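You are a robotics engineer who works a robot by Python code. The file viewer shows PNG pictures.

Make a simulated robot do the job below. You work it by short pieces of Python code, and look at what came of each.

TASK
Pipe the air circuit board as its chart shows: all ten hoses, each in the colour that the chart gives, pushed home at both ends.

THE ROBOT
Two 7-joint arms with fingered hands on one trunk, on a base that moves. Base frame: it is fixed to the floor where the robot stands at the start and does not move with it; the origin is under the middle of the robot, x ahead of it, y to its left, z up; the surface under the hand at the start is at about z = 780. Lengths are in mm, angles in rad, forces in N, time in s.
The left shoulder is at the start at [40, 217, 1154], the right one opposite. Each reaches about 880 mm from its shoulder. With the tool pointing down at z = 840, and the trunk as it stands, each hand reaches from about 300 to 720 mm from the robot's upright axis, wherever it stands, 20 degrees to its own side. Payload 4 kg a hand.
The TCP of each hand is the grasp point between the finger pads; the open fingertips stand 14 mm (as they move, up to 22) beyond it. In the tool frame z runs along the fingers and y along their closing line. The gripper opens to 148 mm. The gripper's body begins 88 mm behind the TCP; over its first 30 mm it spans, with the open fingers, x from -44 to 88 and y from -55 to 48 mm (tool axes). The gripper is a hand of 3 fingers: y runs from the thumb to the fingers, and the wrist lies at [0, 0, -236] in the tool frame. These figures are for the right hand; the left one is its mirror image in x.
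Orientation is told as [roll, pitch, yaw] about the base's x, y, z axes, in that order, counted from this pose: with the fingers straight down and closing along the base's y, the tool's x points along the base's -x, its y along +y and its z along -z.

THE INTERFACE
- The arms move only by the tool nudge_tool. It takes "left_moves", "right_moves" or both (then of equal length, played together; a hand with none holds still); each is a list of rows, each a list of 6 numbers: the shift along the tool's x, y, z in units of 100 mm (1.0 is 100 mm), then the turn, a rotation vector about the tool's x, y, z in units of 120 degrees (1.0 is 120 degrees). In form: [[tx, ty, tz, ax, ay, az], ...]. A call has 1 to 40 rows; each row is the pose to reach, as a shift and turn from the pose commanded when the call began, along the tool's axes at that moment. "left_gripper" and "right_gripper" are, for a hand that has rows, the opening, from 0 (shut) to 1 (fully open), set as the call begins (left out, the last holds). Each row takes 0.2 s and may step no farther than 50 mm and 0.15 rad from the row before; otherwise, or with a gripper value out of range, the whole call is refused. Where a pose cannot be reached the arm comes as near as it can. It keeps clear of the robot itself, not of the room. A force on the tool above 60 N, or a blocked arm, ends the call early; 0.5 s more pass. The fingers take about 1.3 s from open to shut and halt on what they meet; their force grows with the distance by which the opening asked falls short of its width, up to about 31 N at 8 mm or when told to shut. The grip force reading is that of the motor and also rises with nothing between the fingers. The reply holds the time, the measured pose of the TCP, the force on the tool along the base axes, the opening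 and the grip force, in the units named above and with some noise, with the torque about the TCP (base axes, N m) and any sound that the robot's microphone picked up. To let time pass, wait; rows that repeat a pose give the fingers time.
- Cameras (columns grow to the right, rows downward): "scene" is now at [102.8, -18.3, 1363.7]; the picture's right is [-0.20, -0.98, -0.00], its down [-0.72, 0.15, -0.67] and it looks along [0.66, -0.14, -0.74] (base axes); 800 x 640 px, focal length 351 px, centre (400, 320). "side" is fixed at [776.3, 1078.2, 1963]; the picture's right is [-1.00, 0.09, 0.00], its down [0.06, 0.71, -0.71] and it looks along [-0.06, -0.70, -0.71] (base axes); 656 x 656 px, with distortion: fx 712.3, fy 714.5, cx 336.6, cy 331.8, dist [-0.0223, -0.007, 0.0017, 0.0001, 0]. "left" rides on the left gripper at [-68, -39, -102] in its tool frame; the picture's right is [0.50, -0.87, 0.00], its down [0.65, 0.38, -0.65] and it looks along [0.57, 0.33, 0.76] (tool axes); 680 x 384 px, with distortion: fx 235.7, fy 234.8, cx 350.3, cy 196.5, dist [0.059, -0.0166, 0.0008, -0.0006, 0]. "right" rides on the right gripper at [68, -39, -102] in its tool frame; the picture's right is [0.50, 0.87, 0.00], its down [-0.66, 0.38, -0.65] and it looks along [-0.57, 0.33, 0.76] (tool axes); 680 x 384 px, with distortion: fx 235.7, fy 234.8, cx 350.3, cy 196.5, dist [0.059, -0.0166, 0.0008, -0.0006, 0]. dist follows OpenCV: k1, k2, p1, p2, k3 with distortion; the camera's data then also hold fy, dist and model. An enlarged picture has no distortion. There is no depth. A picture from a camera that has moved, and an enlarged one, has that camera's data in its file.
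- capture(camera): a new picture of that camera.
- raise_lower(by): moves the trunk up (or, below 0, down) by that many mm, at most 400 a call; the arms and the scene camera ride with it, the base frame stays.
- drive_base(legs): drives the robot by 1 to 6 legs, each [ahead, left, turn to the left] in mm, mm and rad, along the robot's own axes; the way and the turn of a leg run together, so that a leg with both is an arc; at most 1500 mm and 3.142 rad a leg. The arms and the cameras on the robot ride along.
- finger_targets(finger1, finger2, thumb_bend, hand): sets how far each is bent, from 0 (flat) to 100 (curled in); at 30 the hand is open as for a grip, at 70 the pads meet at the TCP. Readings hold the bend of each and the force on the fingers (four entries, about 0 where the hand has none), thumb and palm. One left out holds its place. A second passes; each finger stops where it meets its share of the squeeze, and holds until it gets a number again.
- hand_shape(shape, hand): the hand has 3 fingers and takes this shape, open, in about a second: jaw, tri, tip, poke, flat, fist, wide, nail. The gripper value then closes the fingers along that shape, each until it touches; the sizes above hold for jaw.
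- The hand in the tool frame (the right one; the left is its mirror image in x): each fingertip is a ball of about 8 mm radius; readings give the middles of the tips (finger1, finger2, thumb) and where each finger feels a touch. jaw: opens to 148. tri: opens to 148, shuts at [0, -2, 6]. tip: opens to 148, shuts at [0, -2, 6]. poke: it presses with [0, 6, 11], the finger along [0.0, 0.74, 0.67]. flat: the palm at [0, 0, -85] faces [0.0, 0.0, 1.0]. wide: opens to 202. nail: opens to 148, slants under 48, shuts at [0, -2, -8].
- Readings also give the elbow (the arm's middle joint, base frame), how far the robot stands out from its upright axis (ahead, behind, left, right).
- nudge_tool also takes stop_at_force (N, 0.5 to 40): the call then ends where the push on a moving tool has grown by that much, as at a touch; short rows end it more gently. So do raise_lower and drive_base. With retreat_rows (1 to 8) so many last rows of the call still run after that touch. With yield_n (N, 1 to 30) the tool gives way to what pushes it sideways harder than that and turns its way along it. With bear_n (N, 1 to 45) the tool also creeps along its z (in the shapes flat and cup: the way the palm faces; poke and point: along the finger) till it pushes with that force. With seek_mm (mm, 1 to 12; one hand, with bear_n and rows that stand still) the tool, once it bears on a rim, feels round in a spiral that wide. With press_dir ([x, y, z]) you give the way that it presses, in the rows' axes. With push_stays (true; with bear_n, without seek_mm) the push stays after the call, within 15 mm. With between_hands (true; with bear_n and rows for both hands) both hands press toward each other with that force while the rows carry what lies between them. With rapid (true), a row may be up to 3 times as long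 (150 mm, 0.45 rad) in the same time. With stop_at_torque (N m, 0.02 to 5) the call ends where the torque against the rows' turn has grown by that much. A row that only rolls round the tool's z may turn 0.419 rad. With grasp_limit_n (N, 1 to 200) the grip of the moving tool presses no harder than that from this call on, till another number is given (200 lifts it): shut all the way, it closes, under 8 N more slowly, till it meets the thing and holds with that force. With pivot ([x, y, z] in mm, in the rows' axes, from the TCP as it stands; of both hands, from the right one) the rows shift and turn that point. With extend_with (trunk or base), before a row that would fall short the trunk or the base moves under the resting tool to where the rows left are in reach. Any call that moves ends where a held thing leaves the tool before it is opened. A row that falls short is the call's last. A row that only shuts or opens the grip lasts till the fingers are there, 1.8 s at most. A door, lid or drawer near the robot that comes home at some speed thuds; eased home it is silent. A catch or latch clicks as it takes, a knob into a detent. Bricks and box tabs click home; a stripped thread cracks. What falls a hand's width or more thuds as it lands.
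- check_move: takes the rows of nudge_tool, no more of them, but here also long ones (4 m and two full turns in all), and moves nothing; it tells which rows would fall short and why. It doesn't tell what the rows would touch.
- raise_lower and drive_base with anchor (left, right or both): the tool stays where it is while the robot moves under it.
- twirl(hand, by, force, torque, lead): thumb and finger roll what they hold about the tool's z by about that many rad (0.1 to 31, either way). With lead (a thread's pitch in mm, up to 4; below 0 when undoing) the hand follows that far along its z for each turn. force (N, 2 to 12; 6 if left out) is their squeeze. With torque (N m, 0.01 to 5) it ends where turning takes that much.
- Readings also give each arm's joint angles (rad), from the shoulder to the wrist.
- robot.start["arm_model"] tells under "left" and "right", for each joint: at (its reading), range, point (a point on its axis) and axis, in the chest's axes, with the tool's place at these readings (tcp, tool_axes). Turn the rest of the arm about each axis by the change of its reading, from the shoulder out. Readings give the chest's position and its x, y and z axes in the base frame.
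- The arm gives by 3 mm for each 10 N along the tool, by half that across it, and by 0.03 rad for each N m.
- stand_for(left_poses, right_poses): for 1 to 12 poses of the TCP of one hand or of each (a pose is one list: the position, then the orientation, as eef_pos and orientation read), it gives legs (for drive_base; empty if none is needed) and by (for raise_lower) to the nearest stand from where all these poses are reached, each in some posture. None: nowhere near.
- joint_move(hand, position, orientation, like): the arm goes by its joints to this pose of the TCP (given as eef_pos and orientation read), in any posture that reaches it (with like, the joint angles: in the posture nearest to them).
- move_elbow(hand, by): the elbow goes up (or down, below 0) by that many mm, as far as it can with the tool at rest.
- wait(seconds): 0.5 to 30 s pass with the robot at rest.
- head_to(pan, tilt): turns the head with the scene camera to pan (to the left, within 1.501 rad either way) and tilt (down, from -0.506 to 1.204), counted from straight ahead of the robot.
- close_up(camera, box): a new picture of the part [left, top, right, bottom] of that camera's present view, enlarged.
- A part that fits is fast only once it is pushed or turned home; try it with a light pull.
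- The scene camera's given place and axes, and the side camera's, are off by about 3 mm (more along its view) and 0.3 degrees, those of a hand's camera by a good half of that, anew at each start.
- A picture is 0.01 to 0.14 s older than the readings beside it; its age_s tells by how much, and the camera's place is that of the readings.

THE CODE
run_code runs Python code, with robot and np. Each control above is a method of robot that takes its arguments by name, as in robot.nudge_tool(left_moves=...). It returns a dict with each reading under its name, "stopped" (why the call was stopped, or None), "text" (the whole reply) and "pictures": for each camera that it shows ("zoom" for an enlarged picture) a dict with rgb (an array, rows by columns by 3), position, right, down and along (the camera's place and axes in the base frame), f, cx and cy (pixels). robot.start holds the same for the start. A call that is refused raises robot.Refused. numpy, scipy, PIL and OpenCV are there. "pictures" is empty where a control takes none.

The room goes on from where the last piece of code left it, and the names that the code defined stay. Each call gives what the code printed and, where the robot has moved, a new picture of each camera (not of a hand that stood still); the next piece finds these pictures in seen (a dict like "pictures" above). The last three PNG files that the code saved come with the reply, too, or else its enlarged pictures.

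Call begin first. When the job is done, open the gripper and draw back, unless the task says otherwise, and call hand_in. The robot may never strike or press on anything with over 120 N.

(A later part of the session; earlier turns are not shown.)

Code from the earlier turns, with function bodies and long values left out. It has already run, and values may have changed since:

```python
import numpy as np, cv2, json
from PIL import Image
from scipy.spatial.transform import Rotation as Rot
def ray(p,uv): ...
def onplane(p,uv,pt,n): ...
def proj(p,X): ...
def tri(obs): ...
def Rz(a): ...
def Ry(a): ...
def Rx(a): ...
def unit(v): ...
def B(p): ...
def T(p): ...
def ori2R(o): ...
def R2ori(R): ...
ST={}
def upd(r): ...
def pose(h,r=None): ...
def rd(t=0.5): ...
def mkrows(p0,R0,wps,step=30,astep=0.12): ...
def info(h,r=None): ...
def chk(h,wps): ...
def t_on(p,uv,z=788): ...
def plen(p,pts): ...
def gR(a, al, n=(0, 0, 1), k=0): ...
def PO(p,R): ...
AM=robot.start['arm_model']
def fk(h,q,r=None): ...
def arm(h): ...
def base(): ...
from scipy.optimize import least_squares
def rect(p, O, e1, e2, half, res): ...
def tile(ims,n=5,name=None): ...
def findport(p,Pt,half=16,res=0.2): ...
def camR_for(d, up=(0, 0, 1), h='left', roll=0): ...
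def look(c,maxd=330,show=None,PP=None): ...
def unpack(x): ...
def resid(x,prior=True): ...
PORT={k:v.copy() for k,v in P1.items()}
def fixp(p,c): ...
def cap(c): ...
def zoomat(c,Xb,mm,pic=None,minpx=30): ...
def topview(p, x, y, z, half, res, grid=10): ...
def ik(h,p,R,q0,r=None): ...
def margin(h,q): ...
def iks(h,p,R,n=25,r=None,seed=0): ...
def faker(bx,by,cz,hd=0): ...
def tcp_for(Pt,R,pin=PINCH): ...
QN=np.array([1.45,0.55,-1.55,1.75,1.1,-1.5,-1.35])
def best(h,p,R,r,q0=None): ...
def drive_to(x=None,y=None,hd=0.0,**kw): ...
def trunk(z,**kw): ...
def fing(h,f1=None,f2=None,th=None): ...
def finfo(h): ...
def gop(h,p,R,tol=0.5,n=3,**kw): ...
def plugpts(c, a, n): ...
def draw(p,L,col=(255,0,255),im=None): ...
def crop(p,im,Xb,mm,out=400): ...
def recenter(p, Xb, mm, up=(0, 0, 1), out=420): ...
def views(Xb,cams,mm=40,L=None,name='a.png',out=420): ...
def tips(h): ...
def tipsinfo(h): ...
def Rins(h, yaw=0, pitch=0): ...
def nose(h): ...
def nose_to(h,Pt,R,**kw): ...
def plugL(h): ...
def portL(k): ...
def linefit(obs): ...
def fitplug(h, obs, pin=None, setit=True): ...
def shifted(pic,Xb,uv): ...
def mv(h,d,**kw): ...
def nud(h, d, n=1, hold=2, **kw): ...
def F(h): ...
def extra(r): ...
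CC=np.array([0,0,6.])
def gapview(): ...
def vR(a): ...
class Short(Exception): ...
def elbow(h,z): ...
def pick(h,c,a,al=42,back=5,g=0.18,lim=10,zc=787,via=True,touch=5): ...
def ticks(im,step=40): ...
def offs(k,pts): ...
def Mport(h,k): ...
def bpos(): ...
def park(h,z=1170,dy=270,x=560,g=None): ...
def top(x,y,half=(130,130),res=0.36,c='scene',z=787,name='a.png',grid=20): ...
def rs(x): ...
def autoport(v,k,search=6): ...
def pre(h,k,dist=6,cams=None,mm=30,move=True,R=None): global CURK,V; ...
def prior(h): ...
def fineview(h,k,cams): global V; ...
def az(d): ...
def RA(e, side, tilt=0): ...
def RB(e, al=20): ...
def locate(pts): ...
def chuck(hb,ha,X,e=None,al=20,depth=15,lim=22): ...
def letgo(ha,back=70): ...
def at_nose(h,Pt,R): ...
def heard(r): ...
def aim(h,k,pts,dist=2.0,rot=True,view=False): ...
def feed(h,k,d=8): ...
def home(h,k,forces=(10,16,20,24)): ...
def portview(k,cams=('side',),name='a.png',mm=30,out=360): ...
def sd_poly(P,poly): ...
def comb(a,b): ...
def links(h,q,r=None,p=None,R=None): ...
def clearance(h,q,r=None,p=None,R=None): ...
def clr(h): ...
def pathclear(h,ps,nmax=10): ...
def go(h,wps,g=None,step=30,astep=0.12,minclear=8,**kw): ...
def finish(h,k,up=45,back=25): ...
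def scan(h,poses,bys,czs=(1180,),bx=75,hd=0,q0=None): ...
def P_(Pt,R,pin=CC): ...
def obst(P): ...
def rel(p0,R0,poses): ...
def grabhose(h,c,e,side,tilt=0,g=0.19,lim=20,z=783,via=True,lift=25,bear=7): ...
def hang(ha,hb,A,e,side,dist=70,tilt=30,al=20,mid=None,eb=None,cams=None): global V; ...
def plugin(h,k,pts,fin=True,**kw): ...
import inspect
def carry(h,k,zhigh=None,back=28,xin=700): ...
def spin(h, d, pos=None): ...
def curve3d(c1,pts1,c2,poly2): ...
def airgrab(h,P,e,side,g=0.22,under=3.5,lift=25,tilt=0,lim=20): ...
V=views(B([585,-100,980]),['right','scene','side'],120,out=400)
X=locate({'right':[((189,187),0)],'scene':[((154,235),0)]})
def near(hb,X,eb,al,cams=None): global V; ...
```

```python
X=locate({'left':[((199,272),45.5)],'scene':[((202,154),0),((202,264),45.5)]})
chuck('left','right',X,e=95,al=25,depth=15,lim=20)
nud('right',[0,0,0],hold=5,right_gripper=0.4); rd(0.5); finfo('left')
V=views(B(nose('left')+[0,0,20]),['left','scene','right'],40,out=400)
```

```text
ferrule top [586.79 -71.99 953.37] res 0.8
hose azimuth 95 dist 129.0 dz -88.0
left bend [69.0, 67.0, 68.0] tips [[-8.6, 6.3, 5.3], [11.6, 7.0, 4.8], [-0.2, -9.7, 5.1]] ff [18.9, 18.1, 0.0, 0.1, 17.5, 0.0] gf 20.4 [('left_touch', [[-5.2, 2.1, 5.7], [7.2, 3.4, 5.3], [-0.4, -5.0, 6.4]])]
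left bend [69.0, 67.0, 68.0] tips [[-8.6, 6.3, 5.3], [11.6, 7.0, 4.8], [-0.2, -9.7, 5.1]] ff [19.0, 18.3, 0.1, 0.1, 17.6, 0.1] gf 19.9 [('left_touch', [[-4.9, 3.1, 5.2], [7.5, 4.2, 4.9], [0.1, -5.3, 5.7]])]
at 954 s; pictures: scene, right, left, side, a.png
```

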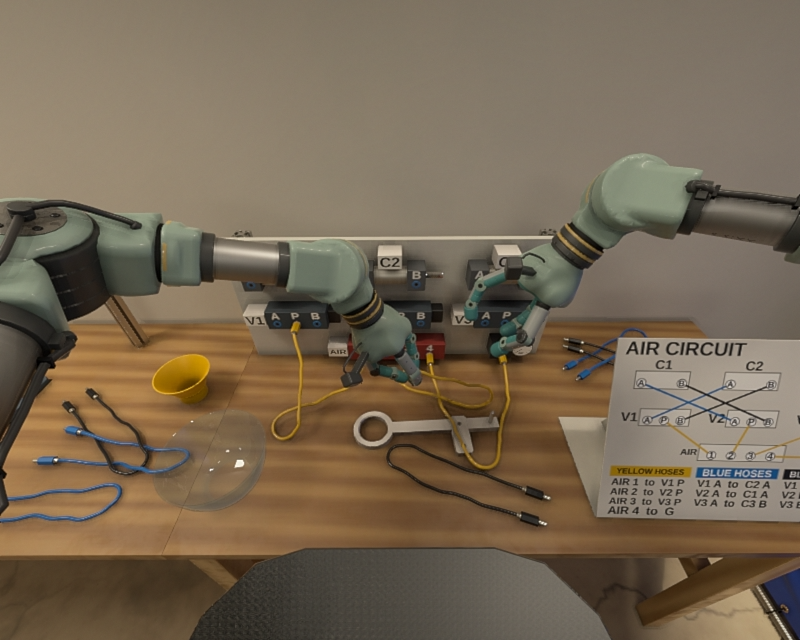

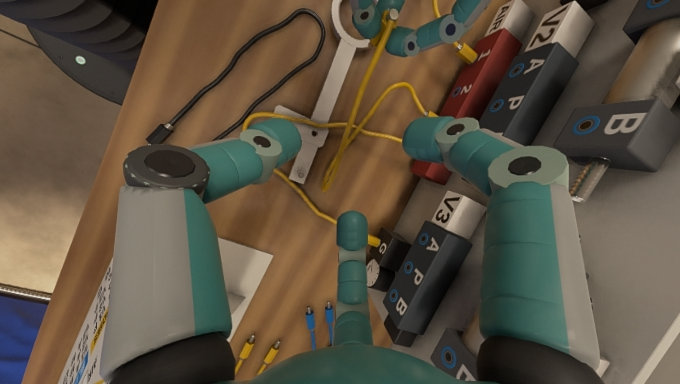

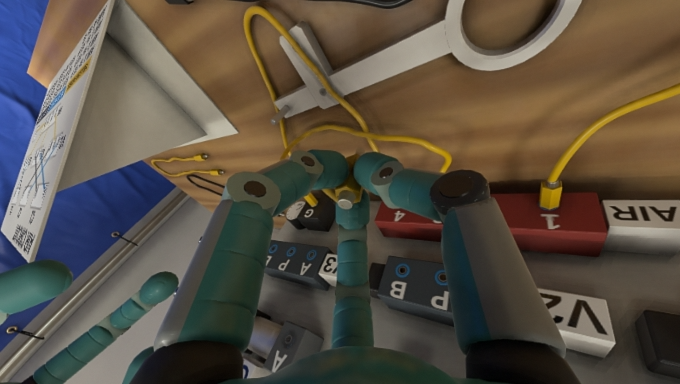

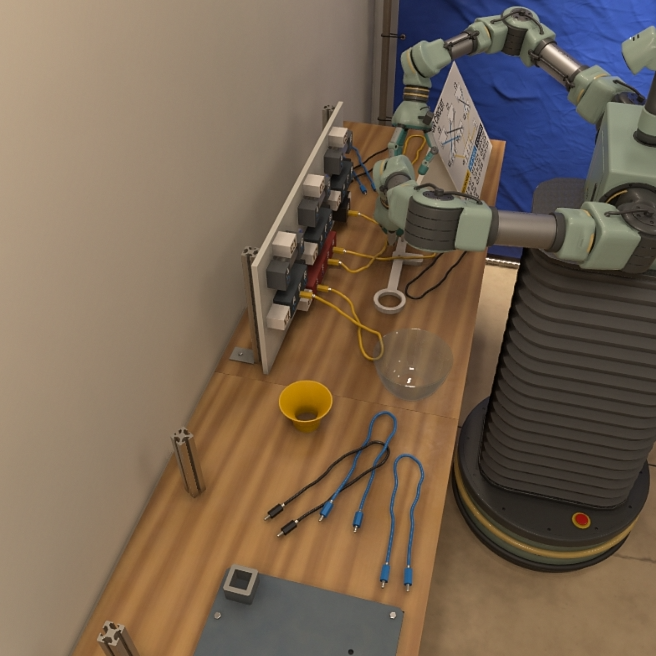

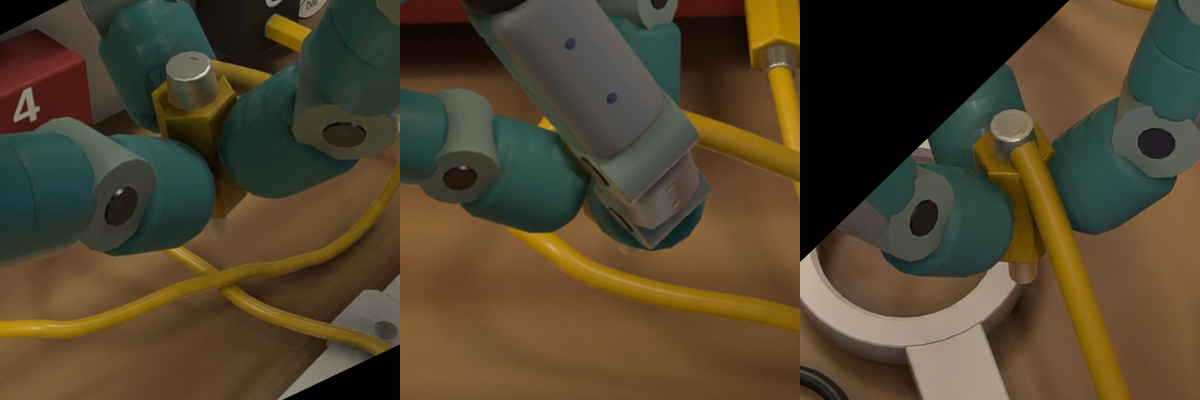

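```python
H=fitplug('left',[(V['left'],(187,67),46),(V['left'],(218,235),0.4),(V['right'],(211,125),46),(V['right'],(223,278),0.4)])
print('slant',np.degrees(np.arccos(H['ax'][2])))
go('right',[(B([585,-235,1110]),RA(90,1,30)),(B([560,-330,1210]),RA(60,1,30))],quiet=True)
drive_to(75,-220,anchor='left'); info('left')
scan('left',[at_nose('left',PORT['V3P']+[d,0,0],Rins('left')) for d in (-28,-6,12)],[bpos()[1]])
carry('left','V3P'); pre('left','V3P',6)
```

```text
nose [ 1.58 -3.62 35.5 ] ax [-0.03 -0.24  0.97] world [589.69 -79.99 908.34] [-0.01 -0.19 -0.98] res 0.95
slant 14.1393819088787
base [  76.5 -216.7] 0.0 chest z 1189.2
left T [586.9 -66.7 942.1] z [ 0.04 -0.42 -0.91] y [ 0.07 -0.9   0.42] F [ 0.3  0.7 -0.4] w 10.2 gf 19.9 stop None
left -216.69837913875375 1180 ok m0.45 q7 -0.5 elz 1090 chart (56, 'body') | ok m0.45 q7 -0.6 elz 1092 chart (56, 'body') | ok m0.44 q7 -0.6 elz 1093 chart (58, 'wrist')
left q [1.496, -0.037, -2.203, 1.695, 0.777, -1.955, -0.291] elbow [ 478.  -40. 1144.] wrist [ 453. -265.  980.]
left clear {'chart': (55, 'body')}
left port shift [ 6. -1.] 0.84 left port [151. 166.] nose [171. 188.] crimp [394. 338.]
side port [ 50. 209.] nose [100. 223.] crimp [459. 266.]
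at 970 s; pictures: scene, right, left, side, a.png
```

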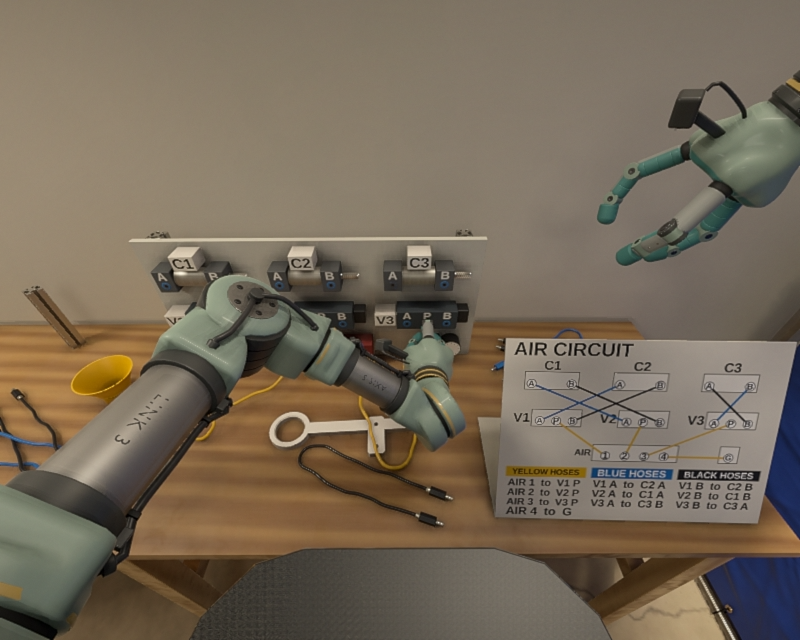

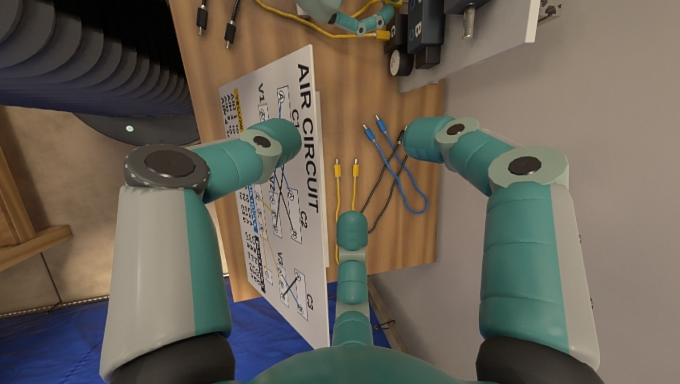

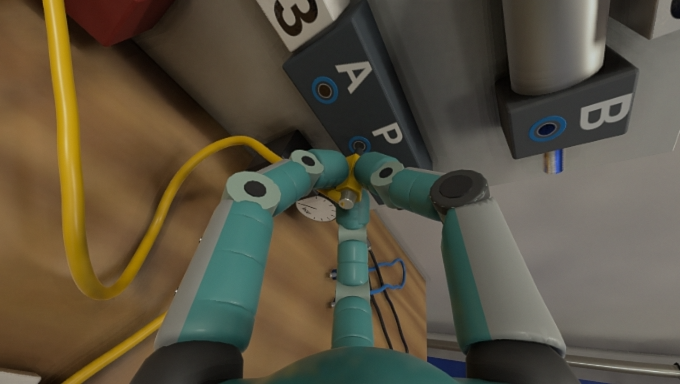

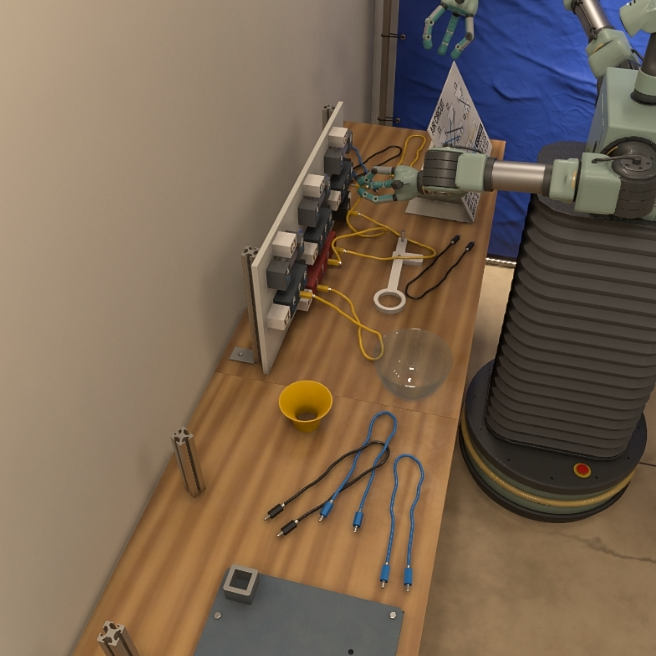

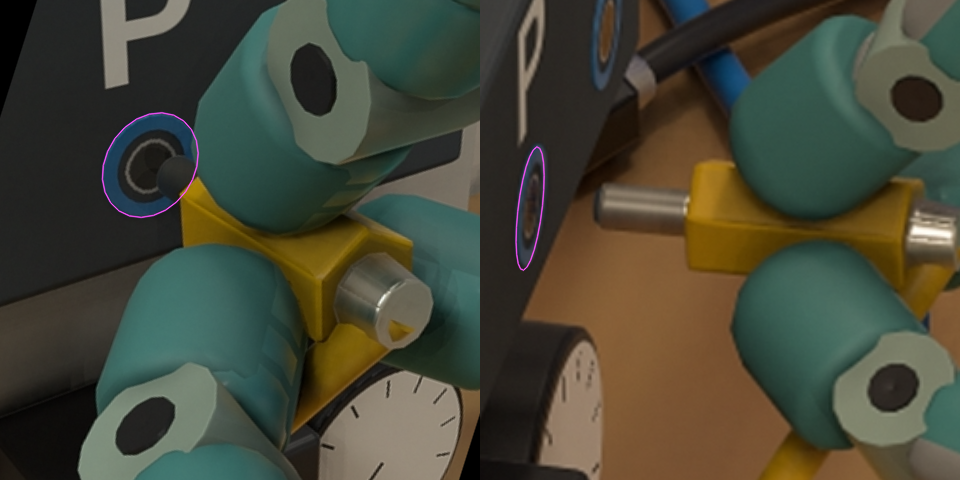

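```python
ok=plugin('left','V3P',{'left':[((173,171),0.4),((404,313),46)],'side':[((118,204),0.4),((208,214),12),((476,239),46)]})
portview('V3P',('side','left'));
```

```text
nose [ 0.51 -6.83 32.36] ax [-0.03 -0.23  0.97] world [ 737.89 -271.87  919.99] [ 1.    0.01 -0.02] res 0.14
tool z [ 0.97 -0.04 -0.23]
left clear {'chart': (56, 'body')}
feed [ 7.8  0.3 -1.9] F [-2.7 -0.2  0.6] None []
10 [ 5.6 -1.  -0.1] [-6.2 -0.3  1.1] [0.03 0.03 0.  ] None []
16 [ 9.7 -1.6  0.5] [-12.1  -0.    1.4] [-0.01  0.04 -0.01] None ['heard: snap']
snap True
pull [ 4.2 -3.7 -1.3]
held True F after [0.3 0.7 0.7]
at 984 s; pictures: scene, left, side, a.png
```

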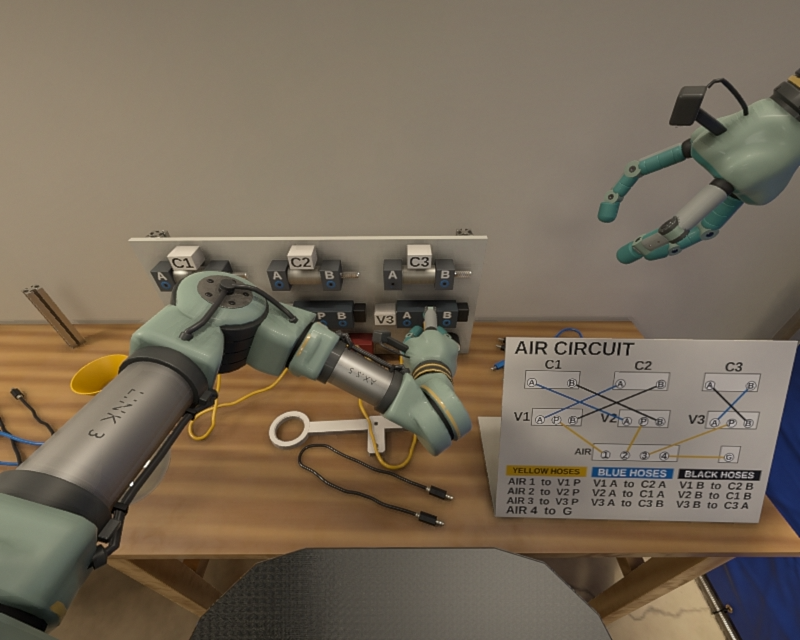

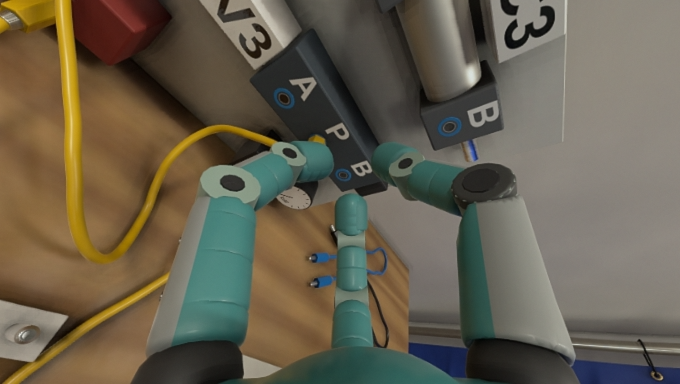

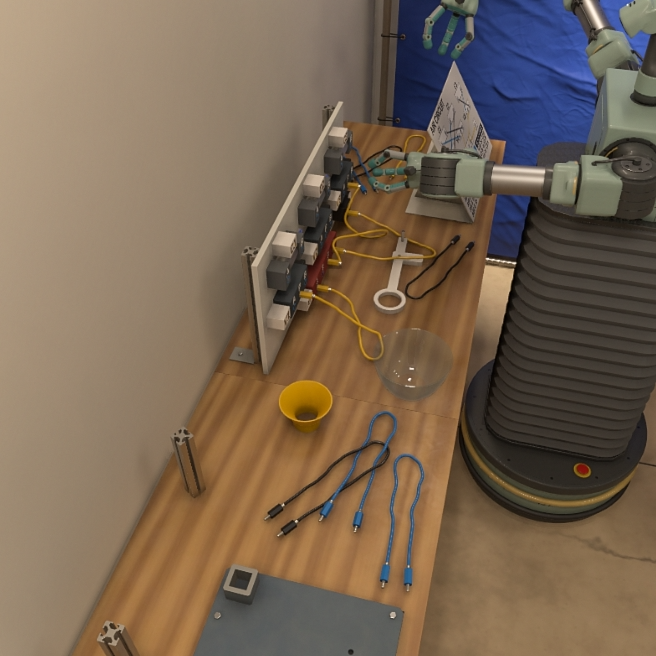

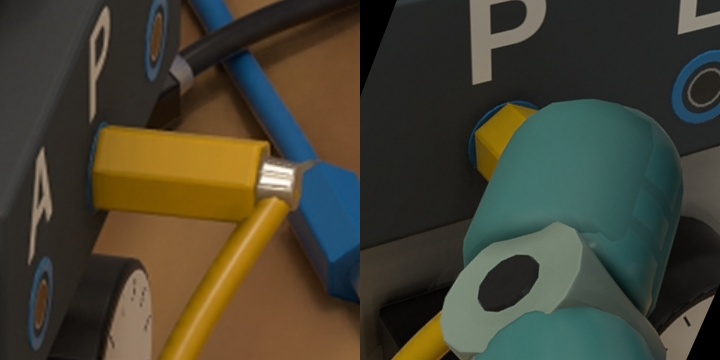

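```python
park('left',dy=420)
top(700,-620,(130,200),0.45,c='right',name='a.png');top(700,-620,(130,200),0.45,c='side',name='b.png');
```

```text
at 989 s; pictures: scene, left, side, a.png, b.png
```

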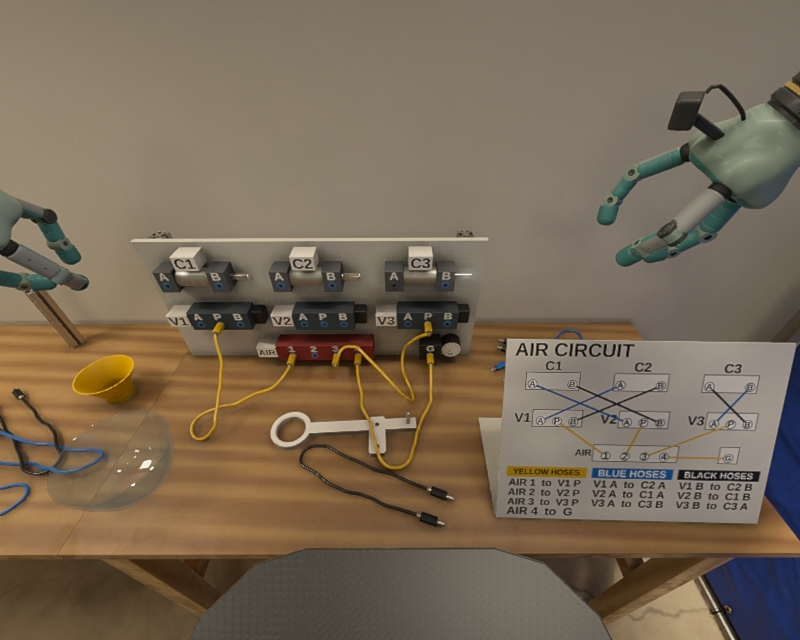

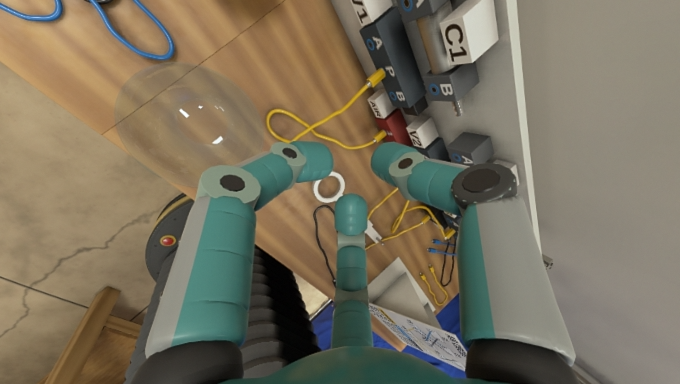

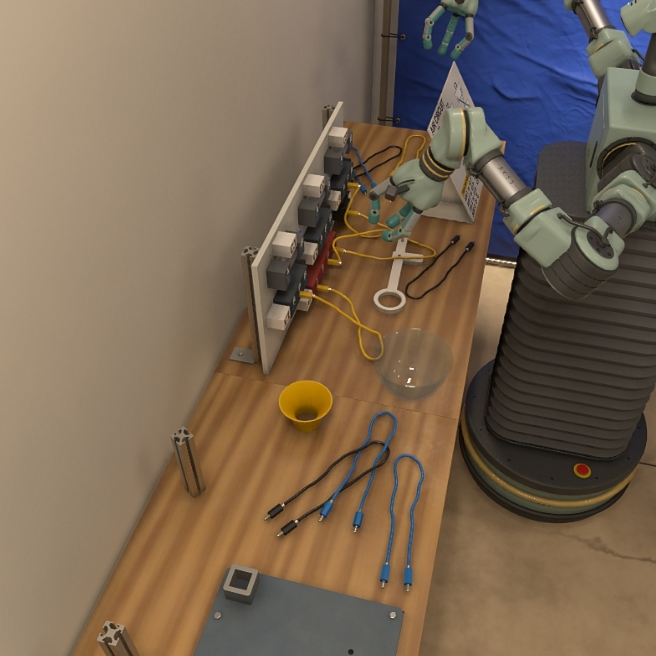

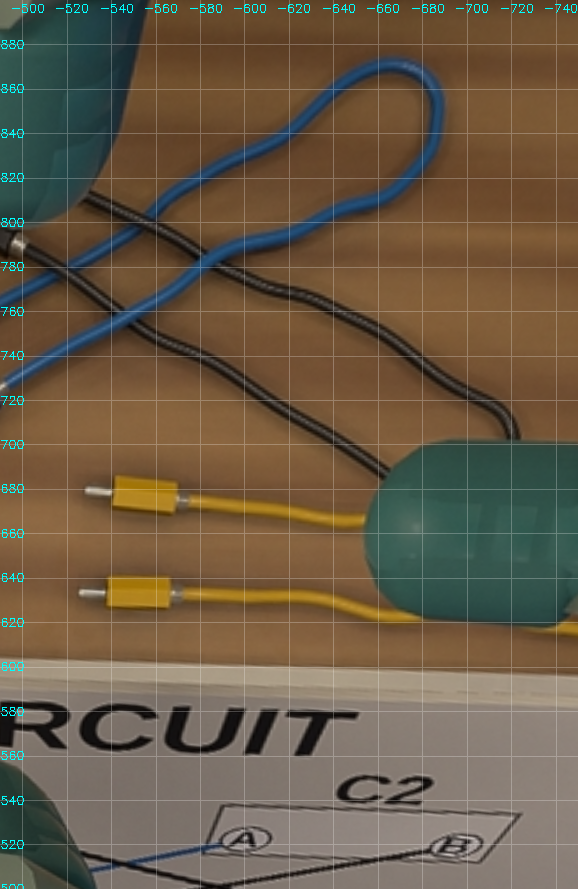

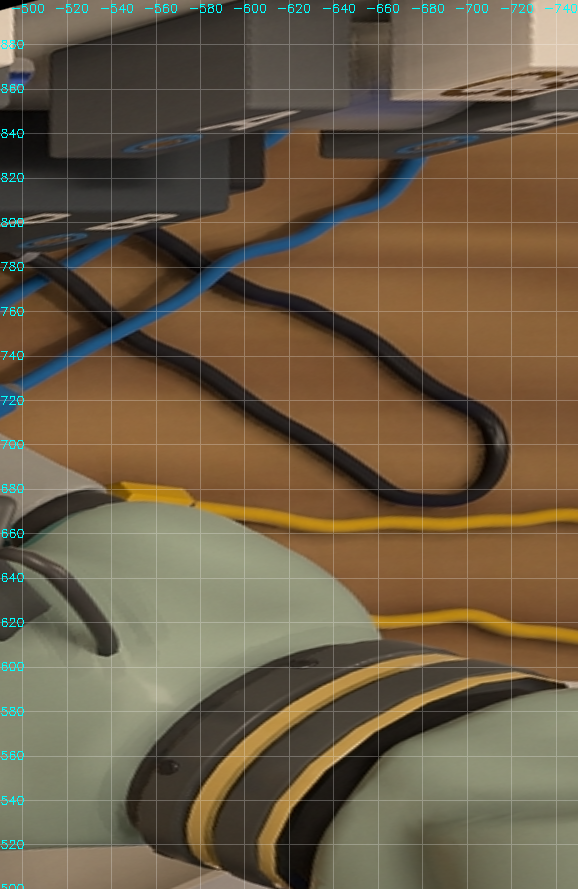

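```python
print({k:v for k,v in ST['r'].items() if 'stand' in k or 'ahead' in k})
def best2(h,p,R,r,q0=None):
    rg=np.array(AM[h]['range']); q0=QN if q0 is None else q0
    def f(q):
        a,Q,pts=fk(h,q,r); m=np.minimum(q-rg[:,0],rg[:,1]-q); c=clearance(h,q,r)
        S=links(h,q,r); P=np.array([T(s[0]) for s in S[:12]]); d=obst(P)['chart']-np.array([s[1] for s in S[:12]])
        return np.r_[(a-p)/50,Rot.from_matrix(R.T@Q).as_rotvec()*4,0.05*np.maximum(0,0.4-m),0.001*np.maximum(0,60-d)]
    lo=rg[:,0]+.01;hi=rg[:,1]-.01; hi[5]=-0.05
    s=least_squares(f,np.clip(q0,lo+.01,hi-.01),bounds=(lo,hi),max_nfev=40)
    return s.x,np.linalg.norm(s.fun[:6]),T(fk(h,s.x,r)[2][3])
for hd in (0.5,0.8):
  for by in (-450,-600):
    for cz in (1200,1300):
      out=[]
      for y in (-630,-750):
        p,R=P_([667,y,783],RA(90,1)); fr=faker(75,by,cz,hd); q,e,el=best2('right',p,R,fr,np.array([1.7,0,-2.2,1.2,2.2,-1.1,1.5]))
        c=clearance('right',q,fr); out.append('%.3f m%.2f q7 %.1f el %s %s'%(e,margin('right',q),q[6],el.round(),c['chart']))
      print(hd,by,cz,' | '.join(out))
```

```text
{'stands out': [541.0, 276.0, 628.0, 590.0]}
0.5 -450 1200 0.010 m0.01 q7 1.3 el [ 541. -781. 1223.] (5, 'fore') | 0.011 m0.01 q7 1.0 el [ 489. -860. 1209.] (-9, 'fore')
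0.5 -450 1300 0.008 m0.01 q7 1.1 el [ 558. -735. 1260.] (6, 'cam') | 0.009 m0.01 q7 0.7 el [ 525. -806. 1259.] (6, 'cam')
0.5 -600 1200 0.009 m0.01 q7 1.4 el [ 577. -796. 1231.] (6, 'cam') | 0.010 m0.01 q7 1.3 el [ 552. -906. 1225.] (6, 'cam')
0.5 -600 1300 0.008 m0.01 q7 1.3 el [ 576. -763. 1253.] (6, 'cam') | 0.008 m0.01 q7 1.2 el [ 565. -862. 1259.] (6, 'cam')
0.8 -450 1200 0.008 m0.34 q7 1.2 el [ 582. -723. 1274.] (6, 'cam') | 0.007 m0.44 q7 0.4 el [ 561. -759. 1283.] (6, 'cam')
0.8 -450 1300 0.008 m0.01 q7 1.3 el [ 582. -737. 1268.] (6, 'cam') | 0.008 m0.21 q7 0.7 el [ 540. -800. 1269.] (6, 'cam')
0.8 -600 1200 0.009 m0.01 q7 1.7 el [ 608. -822. 1219.] (6, 'cam') | 0.011 m0.01 q7 1.4 el [ 550. -940. 1192.] (2, 'fore')
0.8 -600 1300 0.007 m0.01 q7 1.6 el [ 618. -766. 1264.] (6, 'cam') | 0.008 m0.01 q7 1.4 el [ 591. -866. 1267.] (6, 'cam')
at 989 s; pictures: none, as the robot has not moved
```

```python
for hd in (0.6,0.8,1.0):
  for by in (-400,-500):
    for cz in (1200,1270):
      out=[]
      for y in (-630,-750):
        p,R=P_([667,y,783],RA(90,-1)); fr=faker(75,by,cz,hd); q,e,el=best2('right',p,R,fr,np.array([1.7,0,-2.2,1.2,2.2,-1.1,-1.8]))
        c=clearance('right',q,fr); out.append('%.3f m%.2f q %s el %s %s'%(e,margin('right',q),q.round(1),el.round(),c['chart']))
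      print(hd,by,cz,' | '.join(out))
```

```text
0.6 -400 1200 0.012 m0.01 q [ 1.8  1.3 -2.6  1.7  1.8 -1.  -1.9] el [ 518. -779. 1208.] (-3, 'fore') | 0.011 m0.33 q [ 1.6  1.6 -2.2  1.5  1.9 -1.1 -2.3] el [ 457. -841. 1185.] (-20, 'fore')
0.6 -400 1270 0.009 m0.01 q [ 1.6  1.2 -2.6  1.5  1.8 -0.7 -2. ] el [ 545. -739. 1251.] (11, 'fore') | 0.010 m0.01 q [ 1.6  1.4 -2.6  1.4  2.1 -0.7 -2.5] el [ 504. -796. 1247.] (2, 'fore')
0.6 -500 1200 0.010 m0.01 q [ 1.8  1.1 -2.6  1.7  1.8 -0.9 -1.7] el [ 565. -799. 1222.] (10, 'fore') | 0.012 m0.01 q [ 1.9  1.4 -2.6  1.7  1.8 -1.  -2. ] el [ 508. -892. 1204.] (-6, 'fore')
0.6 -500 1270 0.008 m0.01 q [ 1.6  1.  -2.6  1.6  1.8 -0.7 -1.8] el [ 578. -765. 1252.] (17, 'fore') | 0.009 m0.01 q [ 1.6  1.2 -2.6  1.5  1.9 -0.7 -2.1] el [ 538. -851. 1250.] (9, 'fore')
0.8 -400 1200 0.011 m0.68 q [-0.5  1.8 -0.5  1.8  1.9 -0.6 -2.1] el [ 554. -728. 1260.] (14, 'fore') | 0.008 m0.01 q [-0.4  1.9 -1.   1.6  2.6 -0.4 -3. ] el [ 544. -736. 1275.] (13, 'fore')
0.8 -400 1270 0.009 m0.08 q [ 1.6  1.5 -2.5  1.6  1.7 -0.8 -2. ] el [ 545. -746. 1248.] (10, 'fore') | 0.009 m0.15 q [-0.7  1.7 -0.6  1.4  2.4 -0.4 -2.9] el [ 544. -748. 1275.] (13, 'fore')
0.8 -500 1200 0.012 m0.01 q [ 1.9  1.4 -2.6  1.8  1.7 -1.1 -1.6] el [ 563. -822. 1198.] (6, 'fore') | 0.008 m0.75 q [-0.3  1.8 -0.7  1.7  1.9 -0.6 -2.2] el [ 545. -840. 1259.] (12, 'fore')
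0.8 -500 1270 0.008 m0.01 q [ 1.6  1.3 -2.6  1.7  1.6 -0.7 -1.7] el [ 589. -773. 1252.] (19, 'fore') | 0.009 m0.31 q [ 1.3  1.6 -2.3  1.6  1.7 -0.8 -2.1] el [ 536. -857. 1246.] (8, 'fore')
1.0 -400 1200 0.007 m0.50 q [-0.2  1.9 -1.2  1.8  2.2 -0.3 -2.5] el [ 590. -649. 1293.] (20, 'fore') | 0.009 m0.01 q [ 0.7  1.9 -2.   1.6  2.5 -0.5 -3. ] el [ 536. -732. 1271.] (12, 'fore')
1.0 -400 1270 0.008 m0.74 q [-0.2  1.7 -1.1  1.7  1.9 -0.3 -2.3] el [ 595. -664. 1292.] (21, 'fore') | 0.009 m0.01 q [ 1.1  1.8 -2.5  1.4  2.4 -0.4 -3. ] el [ 545. -732. 1276.] (13, 'fore')
1.0 -500 1200 0.007 m0.62 q [-0.1  1.8 -0.9  1.9  1.7 -0.6 -1.7] el [ 595. -753. 1265.] (20, 'fore') | 0.007 m0.20 q [-0.2  1.9 -1.2  1.8  2.4 -0.2 -2.8] el [ 589. -751. 1293.] (20, 'fore')
1.0 -500 1270 0.007 m0.56 q [-0.6  1.6 -0.4  1.7  1.5 -0.6 -1.7] el [ 600. -757. 1265.] (21, 'fore') | 0.006 m0.50 q [-0.2  1.7 -1.2  1.6  2.1 -0.2 -2.5] el [ 593. -766. 1294.] (21, 'fore')
at 989 s; pictures: none, as the robot has not moved
```

```python
V=views(B([578,-372,1045]),['scene','right','left'],40,out=300,name=None); V1=dict(V); a=[v['rgb'] for v in V.values()]; print(list(V))
V=views(B([578,-808,1045]),['scene','right','side'],40,out=300,name=None); V2=dict(V); a+=[v['rgb'] for v in V.values()]; print(list(V))
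tile(a,3,'a.png')
def RL(e,side,lean,tilt=0):
    # holder orientation with the wrist leaning toward +x by lean deg
    return Rot.from_rotvec(B([0,1,0])*np.radians(lean)).as_matrix()@RA(e,side,tilt)
for hd in (0.9,1.2):
  for by in (-450,-550):
    for lean in (8,15):
      out=[]
      for y in (-630,-750):
        p,R=P_([667,y,783],RL(90,-1,lean)); fr=faker(75,by,1230,hd); q,e,el=best2('right',p,R,fr,np.array([1.7,0.5,-2.2,1.2,2.2,-1.1,-1.8]))
        c=clearance('right',q,fr); out.append('%.3f m%.2f q %s el %s %s'%(e,margin('right',q),q.round(1),el.round(),c['chart']))
      print(hd,by,lean,' | '.join(out))
```

```text
['scene', 'right', 'left']
['scene', 'right', 'side']
0.9 -450 8 0.004 m0.67 q [-0.5  1.7 -0.4  1.6  2.  -0.9 -2.1] el [ 575. -751. 1240.] (35, 'fore') | 0.004 m0.22 q [-0.2  1.8 -1.   1.5  2.5 -0.6 -2.8] el [ 568. -760. 1268.] (37, 'fore')
0.9 -450 15 0.002 m0.34 q [ 1.4  1.5 -2.2  1.5  2.2 -1.2 -2.1] el [ 572. -756. 1210.] (40, 'fore') | 0.001 m0.29 q [-0.1  1.7 -1.   1.3  2.5 -1.  -2.7] el [ 565. -766. 1242.] (46, 'fore')
0.9 -550 8 0.003 m0.05 q [ 1.7  1.4 -2.5  1.7  2.  -1.  -1.8] el [ 603. -800. 1222.] (40, 'body') | 0.003 m0.63 q [-0.5  1.7 -0.5  1.6  2.1 -0.8 -2.2] el [ 580. -843. 1256.] (38, 'fore')
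0.9 -550 15 0.001 m0.28 q [ 1.5  1.4 -2.3  1.5  2.2 -1.1 -2. ] el [ 606. -792. 1208.] (52, 'fore') | 0.003 m0.59 q [-0.6  1.6 -0.3  1.5  2.2 -1.1 -2.2] el [ 570. -859. 1218.] (41, 'fore')
1.2 -450 8 0.001 m0.32 q [ 0.4  1.8 -1.8  1.7  2.5 -0.4 -2.7] el [ 614. -652. 1287.] (40, 'body') | 0.003 m0.01 q [ 1.1  2.  -2.4  1.4  2.6 -0.6 -3. ] el [ 567. -727. 1267.] (37, 'fore')
1.2 -450 15 0.000 m0.40 q [ 1.   1.8 -2.2  1.5  2.4 -0.8 -2.5] el [ 597. -689. 1255.] (53, 'body') | 0.001 m0.07 q [ 1.3  2.  -2.5  1.3  2.6 -0.9 -2.9] el [ 566. -730. 1243.] (47, 'fore')
1.2 -550 8 0.001 m0.76 q [ 0.4  1.8 -1.5  1.8  2.  -0.6 -2. ] el [ 624. -736. 1269.] (40, 'body') | 0.001 m0.29 q [ 0.6  1.8 -2.   1.6  2.5 -0.5 -2.7] el [ 605. -769. 1284.] (40, 'body')
1.2 -550 15 0.000 m0.47 q [ 1.2  1.8 -2.1  1.6  2.2 -1.  -2.1] el [ 613. -763. 1233.] (53, 'body') | 0.000 m0.38 q [ 1.   1.8 -2.2  1.5  2.5 -0.8 -2.6] el [ 596. -789. 1259.] (53, 'body')
at 989 s; pictures: a.png
```

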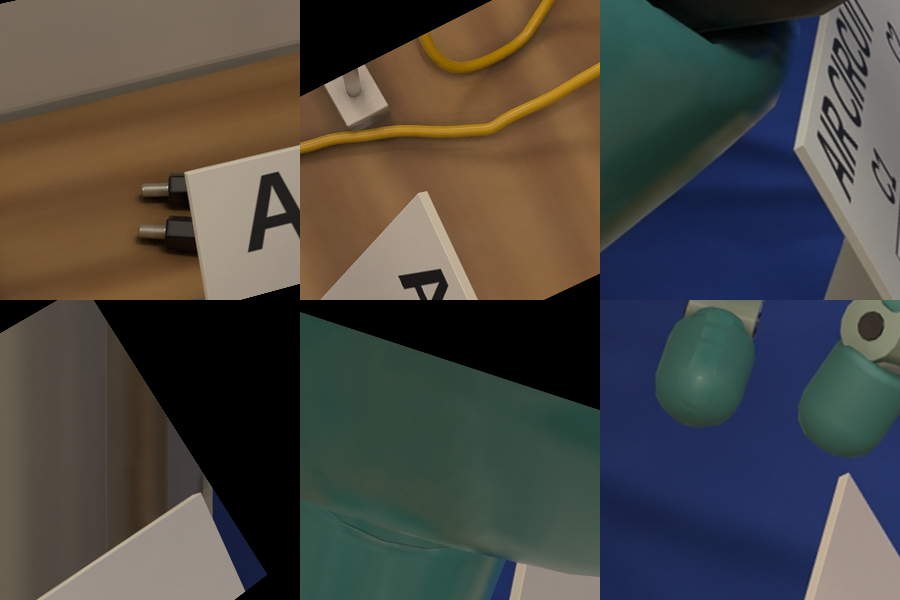

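```python
X,res=tri([(V1['scene'],(186,172)),(V1['right'],(126,192)),(V1['left'],(195,149))]); print(T(X),res)
X,res=tri([(V2['scene'],(199,193)),(V2['side'],(244,174))]); print(T(X),res)
top(760,-560,(110,170),0.4,c='right',name='a.png');
Image.fromarray(robot.close_up(camera='side',box=[330,40,520,230])['pictures']['zoom']['rgb']).save('b.png')
```

```text
[ 567.05 -378.73 1043.34] [0.8, 0.7, 0.9]
[ 551.41 -790.98 1046.91] [0.3, 0.3]
at 989 s; pictures: a.png, b.png
```

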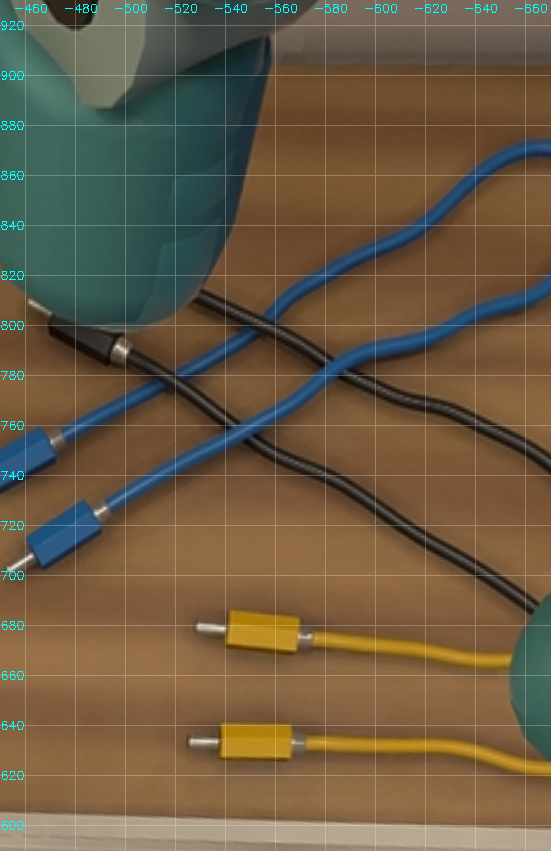

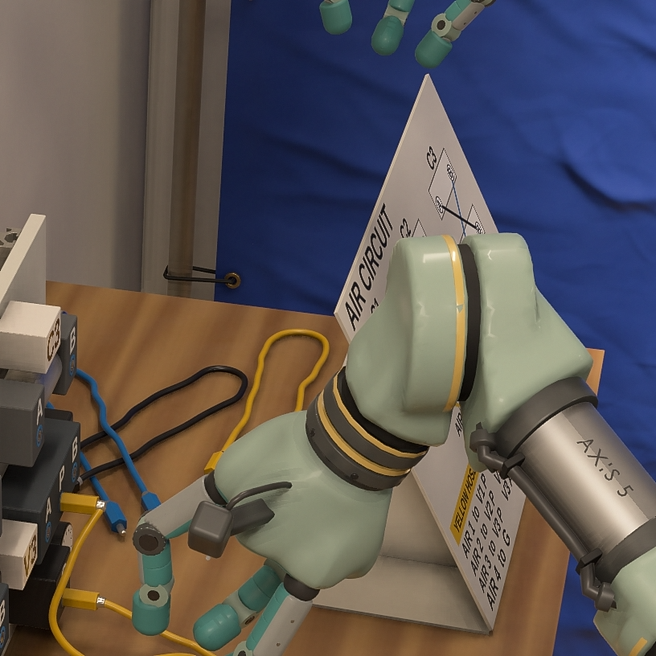

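```python
def obst(P):
    x,y,z=P.T; cyl=lambda cx,cy,r,zt: comb(np.hypot(x-cx,y-cy)-r,z-zt)
    xs=x-0.039*(np.clip(y,-800,-372)+379)
    return dict(chart=comb(sd_poly(np.c_[xs,z],[(405,778),(560,1048),(572,1048),(610,778)]),np.maximum(y+372,-800-y)),
        board=comb(comb(747-x,z-1096),np.maximum(y-295,-388-y)),wall=895-x,bowl=cyl(475,250,84,872),funnel=cyl(666,405,52,852),pin=cyl(588,-234,5,828),
        tool=comb(comb(np.abs(x-575)-48,np.abs(y+108)-148),z-793),posts=np.minimum(cyl(790,620,20,960),cyl(790,930,20,960)),table=comb(z-780,358-x))
def scan2(h,poses,hds,bys,czs=(1230,),q0=[1.7,0.5,-2.2,1.2,2.2,-1.1,-1.8],bx=75):
  for hd in hds:
    for by in bys:
      for cz in czs:
        out=[]
        for p,R in poses:
            fr=faker(bx,by,cz,hd); q,e,el=best2(h,p,R,fr,np.array(q0)); c=clearance(h,q,fr); k=min(c,key=lambda k:c[k][0])
            out.append('%.3f m%.2f q %s el %s %s %s'%(e,margin(h,q),q.round(1),el.round(),k,c[k]))
        print(hd,by,cz,'\n      '.join(out))
scan2('right',[P_([667,-750,783],RL(90,-1,4)),P_([800,-630,783],RL(115,-1,0)),P_([745,-670,783],RL(55,-1,0))],(0.6,0.9),(-520,-620))
```

```text
0.6 -520 1230 0.002 m0.01 q [ 1.7  1.2 -2.6  1.5  2.  -0.9 -2.1] el [ 538. -872. 1229.] chart (41, 'fore')
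      0.000 m0.32 q [ 1.4  0.8 -2.1  0.9  2.2 -1.2 -2.7] el [ 584. -737. 1166.] wall (8, 'cam')
      0.000 m0.40 q [ 1.5  1.  -2.2  1.3  2.  -1.1 -1.5] el [ 569. -807. 1193.] chart (63, 'fore')
0.6 -620 1230 0.001 m0.21 q [ 1.6  1.1 -2.4  1.6  1.9 -1.  -1.8] el [ 567. -916. 1216.] chart (50, 'fore')
      0.000 m0.34 q [ 1.4  0.6 -2.2  0.7  2.4 -1.2 -2.6] el [ 588. -749. 1163.] wall (8, 'cam')
      0.000 m0.40 q [ 1.5  0.8 -2.2  1.2  2.1 -1.1 -1.3] el [ 588. -834. 1188.] chart (71, 'fore')
0.9 -520 1230 0.001 m0.80 q [ 0.1  1.7 -1.1  1.7  2.  -0.7 -2.2] el [ 561. -841. 1258.] chart (52, 'fore')
      0.000 m0.40 q [ 1.3  1.3 -2.   1.2  2.1 -1.1 -2.6] el [ 609. -750. 1190.] wall (8, 'cam')
      0.000 m0.42 q [ 1.4  1.5 -2.1  1.5  1.9 -1.  -1.4] el [ 584. -807. 1207.] chart (75, 'fore')
0.9 -620 1230 0.001 m0.39 q [ 1.4  1.5 -2.2  1.7  1.8 -1.  -1.8] el [ 572. -925. 1211.] chart (51, 'fore')
      0.000 m0.49 q [ 1.4  1.1 -2.1  1.1  2.1 -1.1 -2.4] el [ 626. -781. 1184.] wall (8, 'cam')
      0.000 m0.41 q [ 1.5  1.3 -2.2  1.5  1.9 -1.  -1.2] el [ 613. -842. 1201.] chart (87, 'fore')
at 989 s; pictures: none, as the robot has not moved
```

```python
s=cap('side'); o,v=ray(s,(510,263)); print('tarp foot',T(o+v*(0-o[2])/v[2]))
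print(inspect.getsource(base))
b=bpos(); drive_to(b[0],b[1],hd=0.8); drive_to(72,-560,hd=0.8)
upd(robot.head_to(pan=-0.8,tilt=0.7)); trunk(1235); arm('right'); info('right'); clr('right')
```

```text
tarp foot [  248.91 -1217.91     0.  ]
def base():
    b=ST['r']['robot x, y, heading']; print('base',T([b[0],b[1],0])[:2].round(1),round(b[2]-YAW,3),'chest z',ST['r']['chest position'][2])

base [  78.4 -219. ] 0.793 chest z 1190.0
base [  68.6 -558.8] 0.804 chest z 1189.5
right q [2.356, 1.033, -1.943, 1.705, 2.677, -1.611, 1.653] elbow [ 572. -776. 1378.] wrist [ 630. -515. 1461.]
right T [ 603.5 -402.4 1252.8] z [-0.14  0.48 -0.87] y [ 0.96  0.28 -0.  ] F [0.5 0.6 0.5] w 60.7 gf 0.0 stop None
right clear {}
at 998 s; pictures: scene, right, left, side
```

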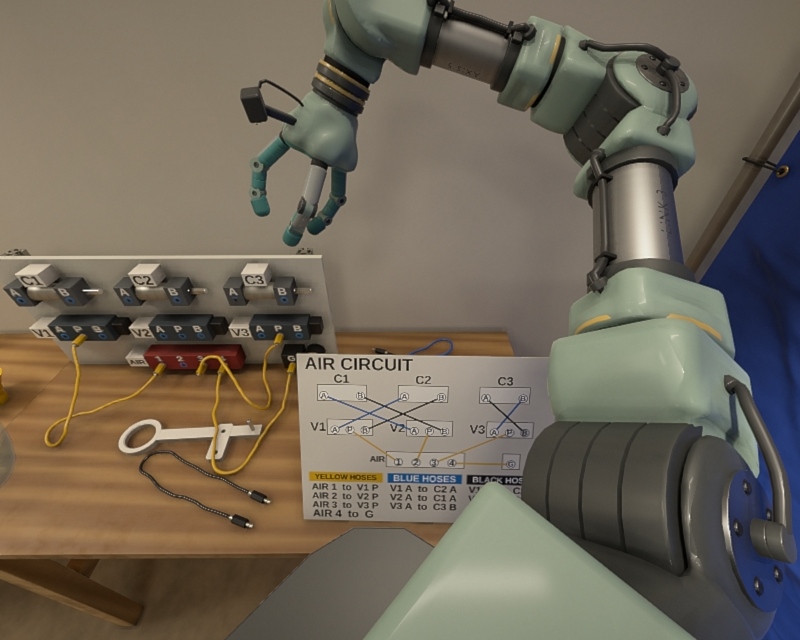

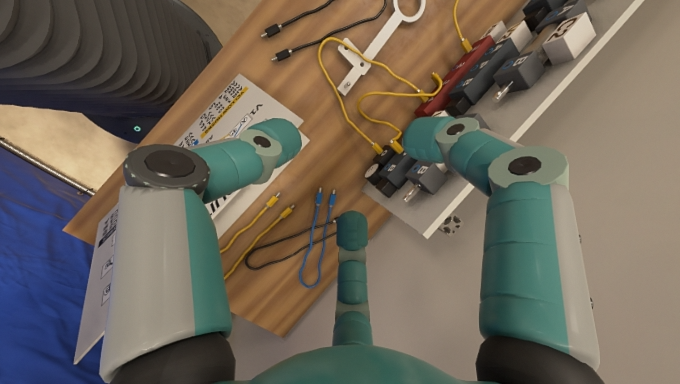

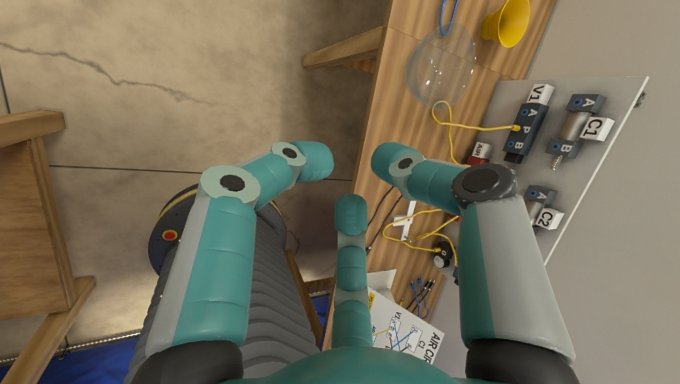

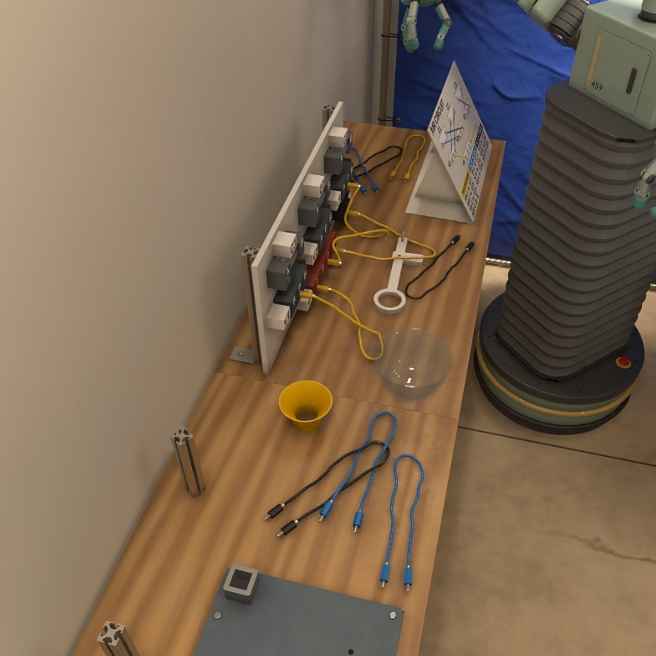

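```python
go('right',[(B([700,-600,1170]),RA(120,1,10))],quiet=True,g=0.19)
go('right',[(B([700,-660,1110]),RL(15,-1,4))],quiet=True); arm('right')
go('right',[(B([690,-720,1010]),RL(90,-1,4))],quiet=True); arm('right'); clr('right')
go('right',[(tcp_for([680,-745,920],RL(90,-1,4),CC),RL(90,-1,4))],quiet=True); arm('right'); clr('right')
top(680,-720,(110,90),0.3,c='right',name='a.png');
```

```text
right q [2.154, 1.429, -1.876, 1.681, 2.627, -2.367, 0.12] elbow [ 555. -878. 1275.] wrist [ 713. -660. 1351.]
right q [1.895, 1.634, -1.831, 1.787, 2.316, -2.063, -1.482] elbow [ 517. -931. 1229.] wrist [ 702. -721. 1248.]
right clear {}
right q [1.799, 1.684, -1.995, 1.794, 2.08, -1.716, -1.702] elbow [ 505. -945. 1216.] wrist [ 693. -746. 1163.]
right clear {}
at 1007 s; pictures: scene, right, side, a.png
```

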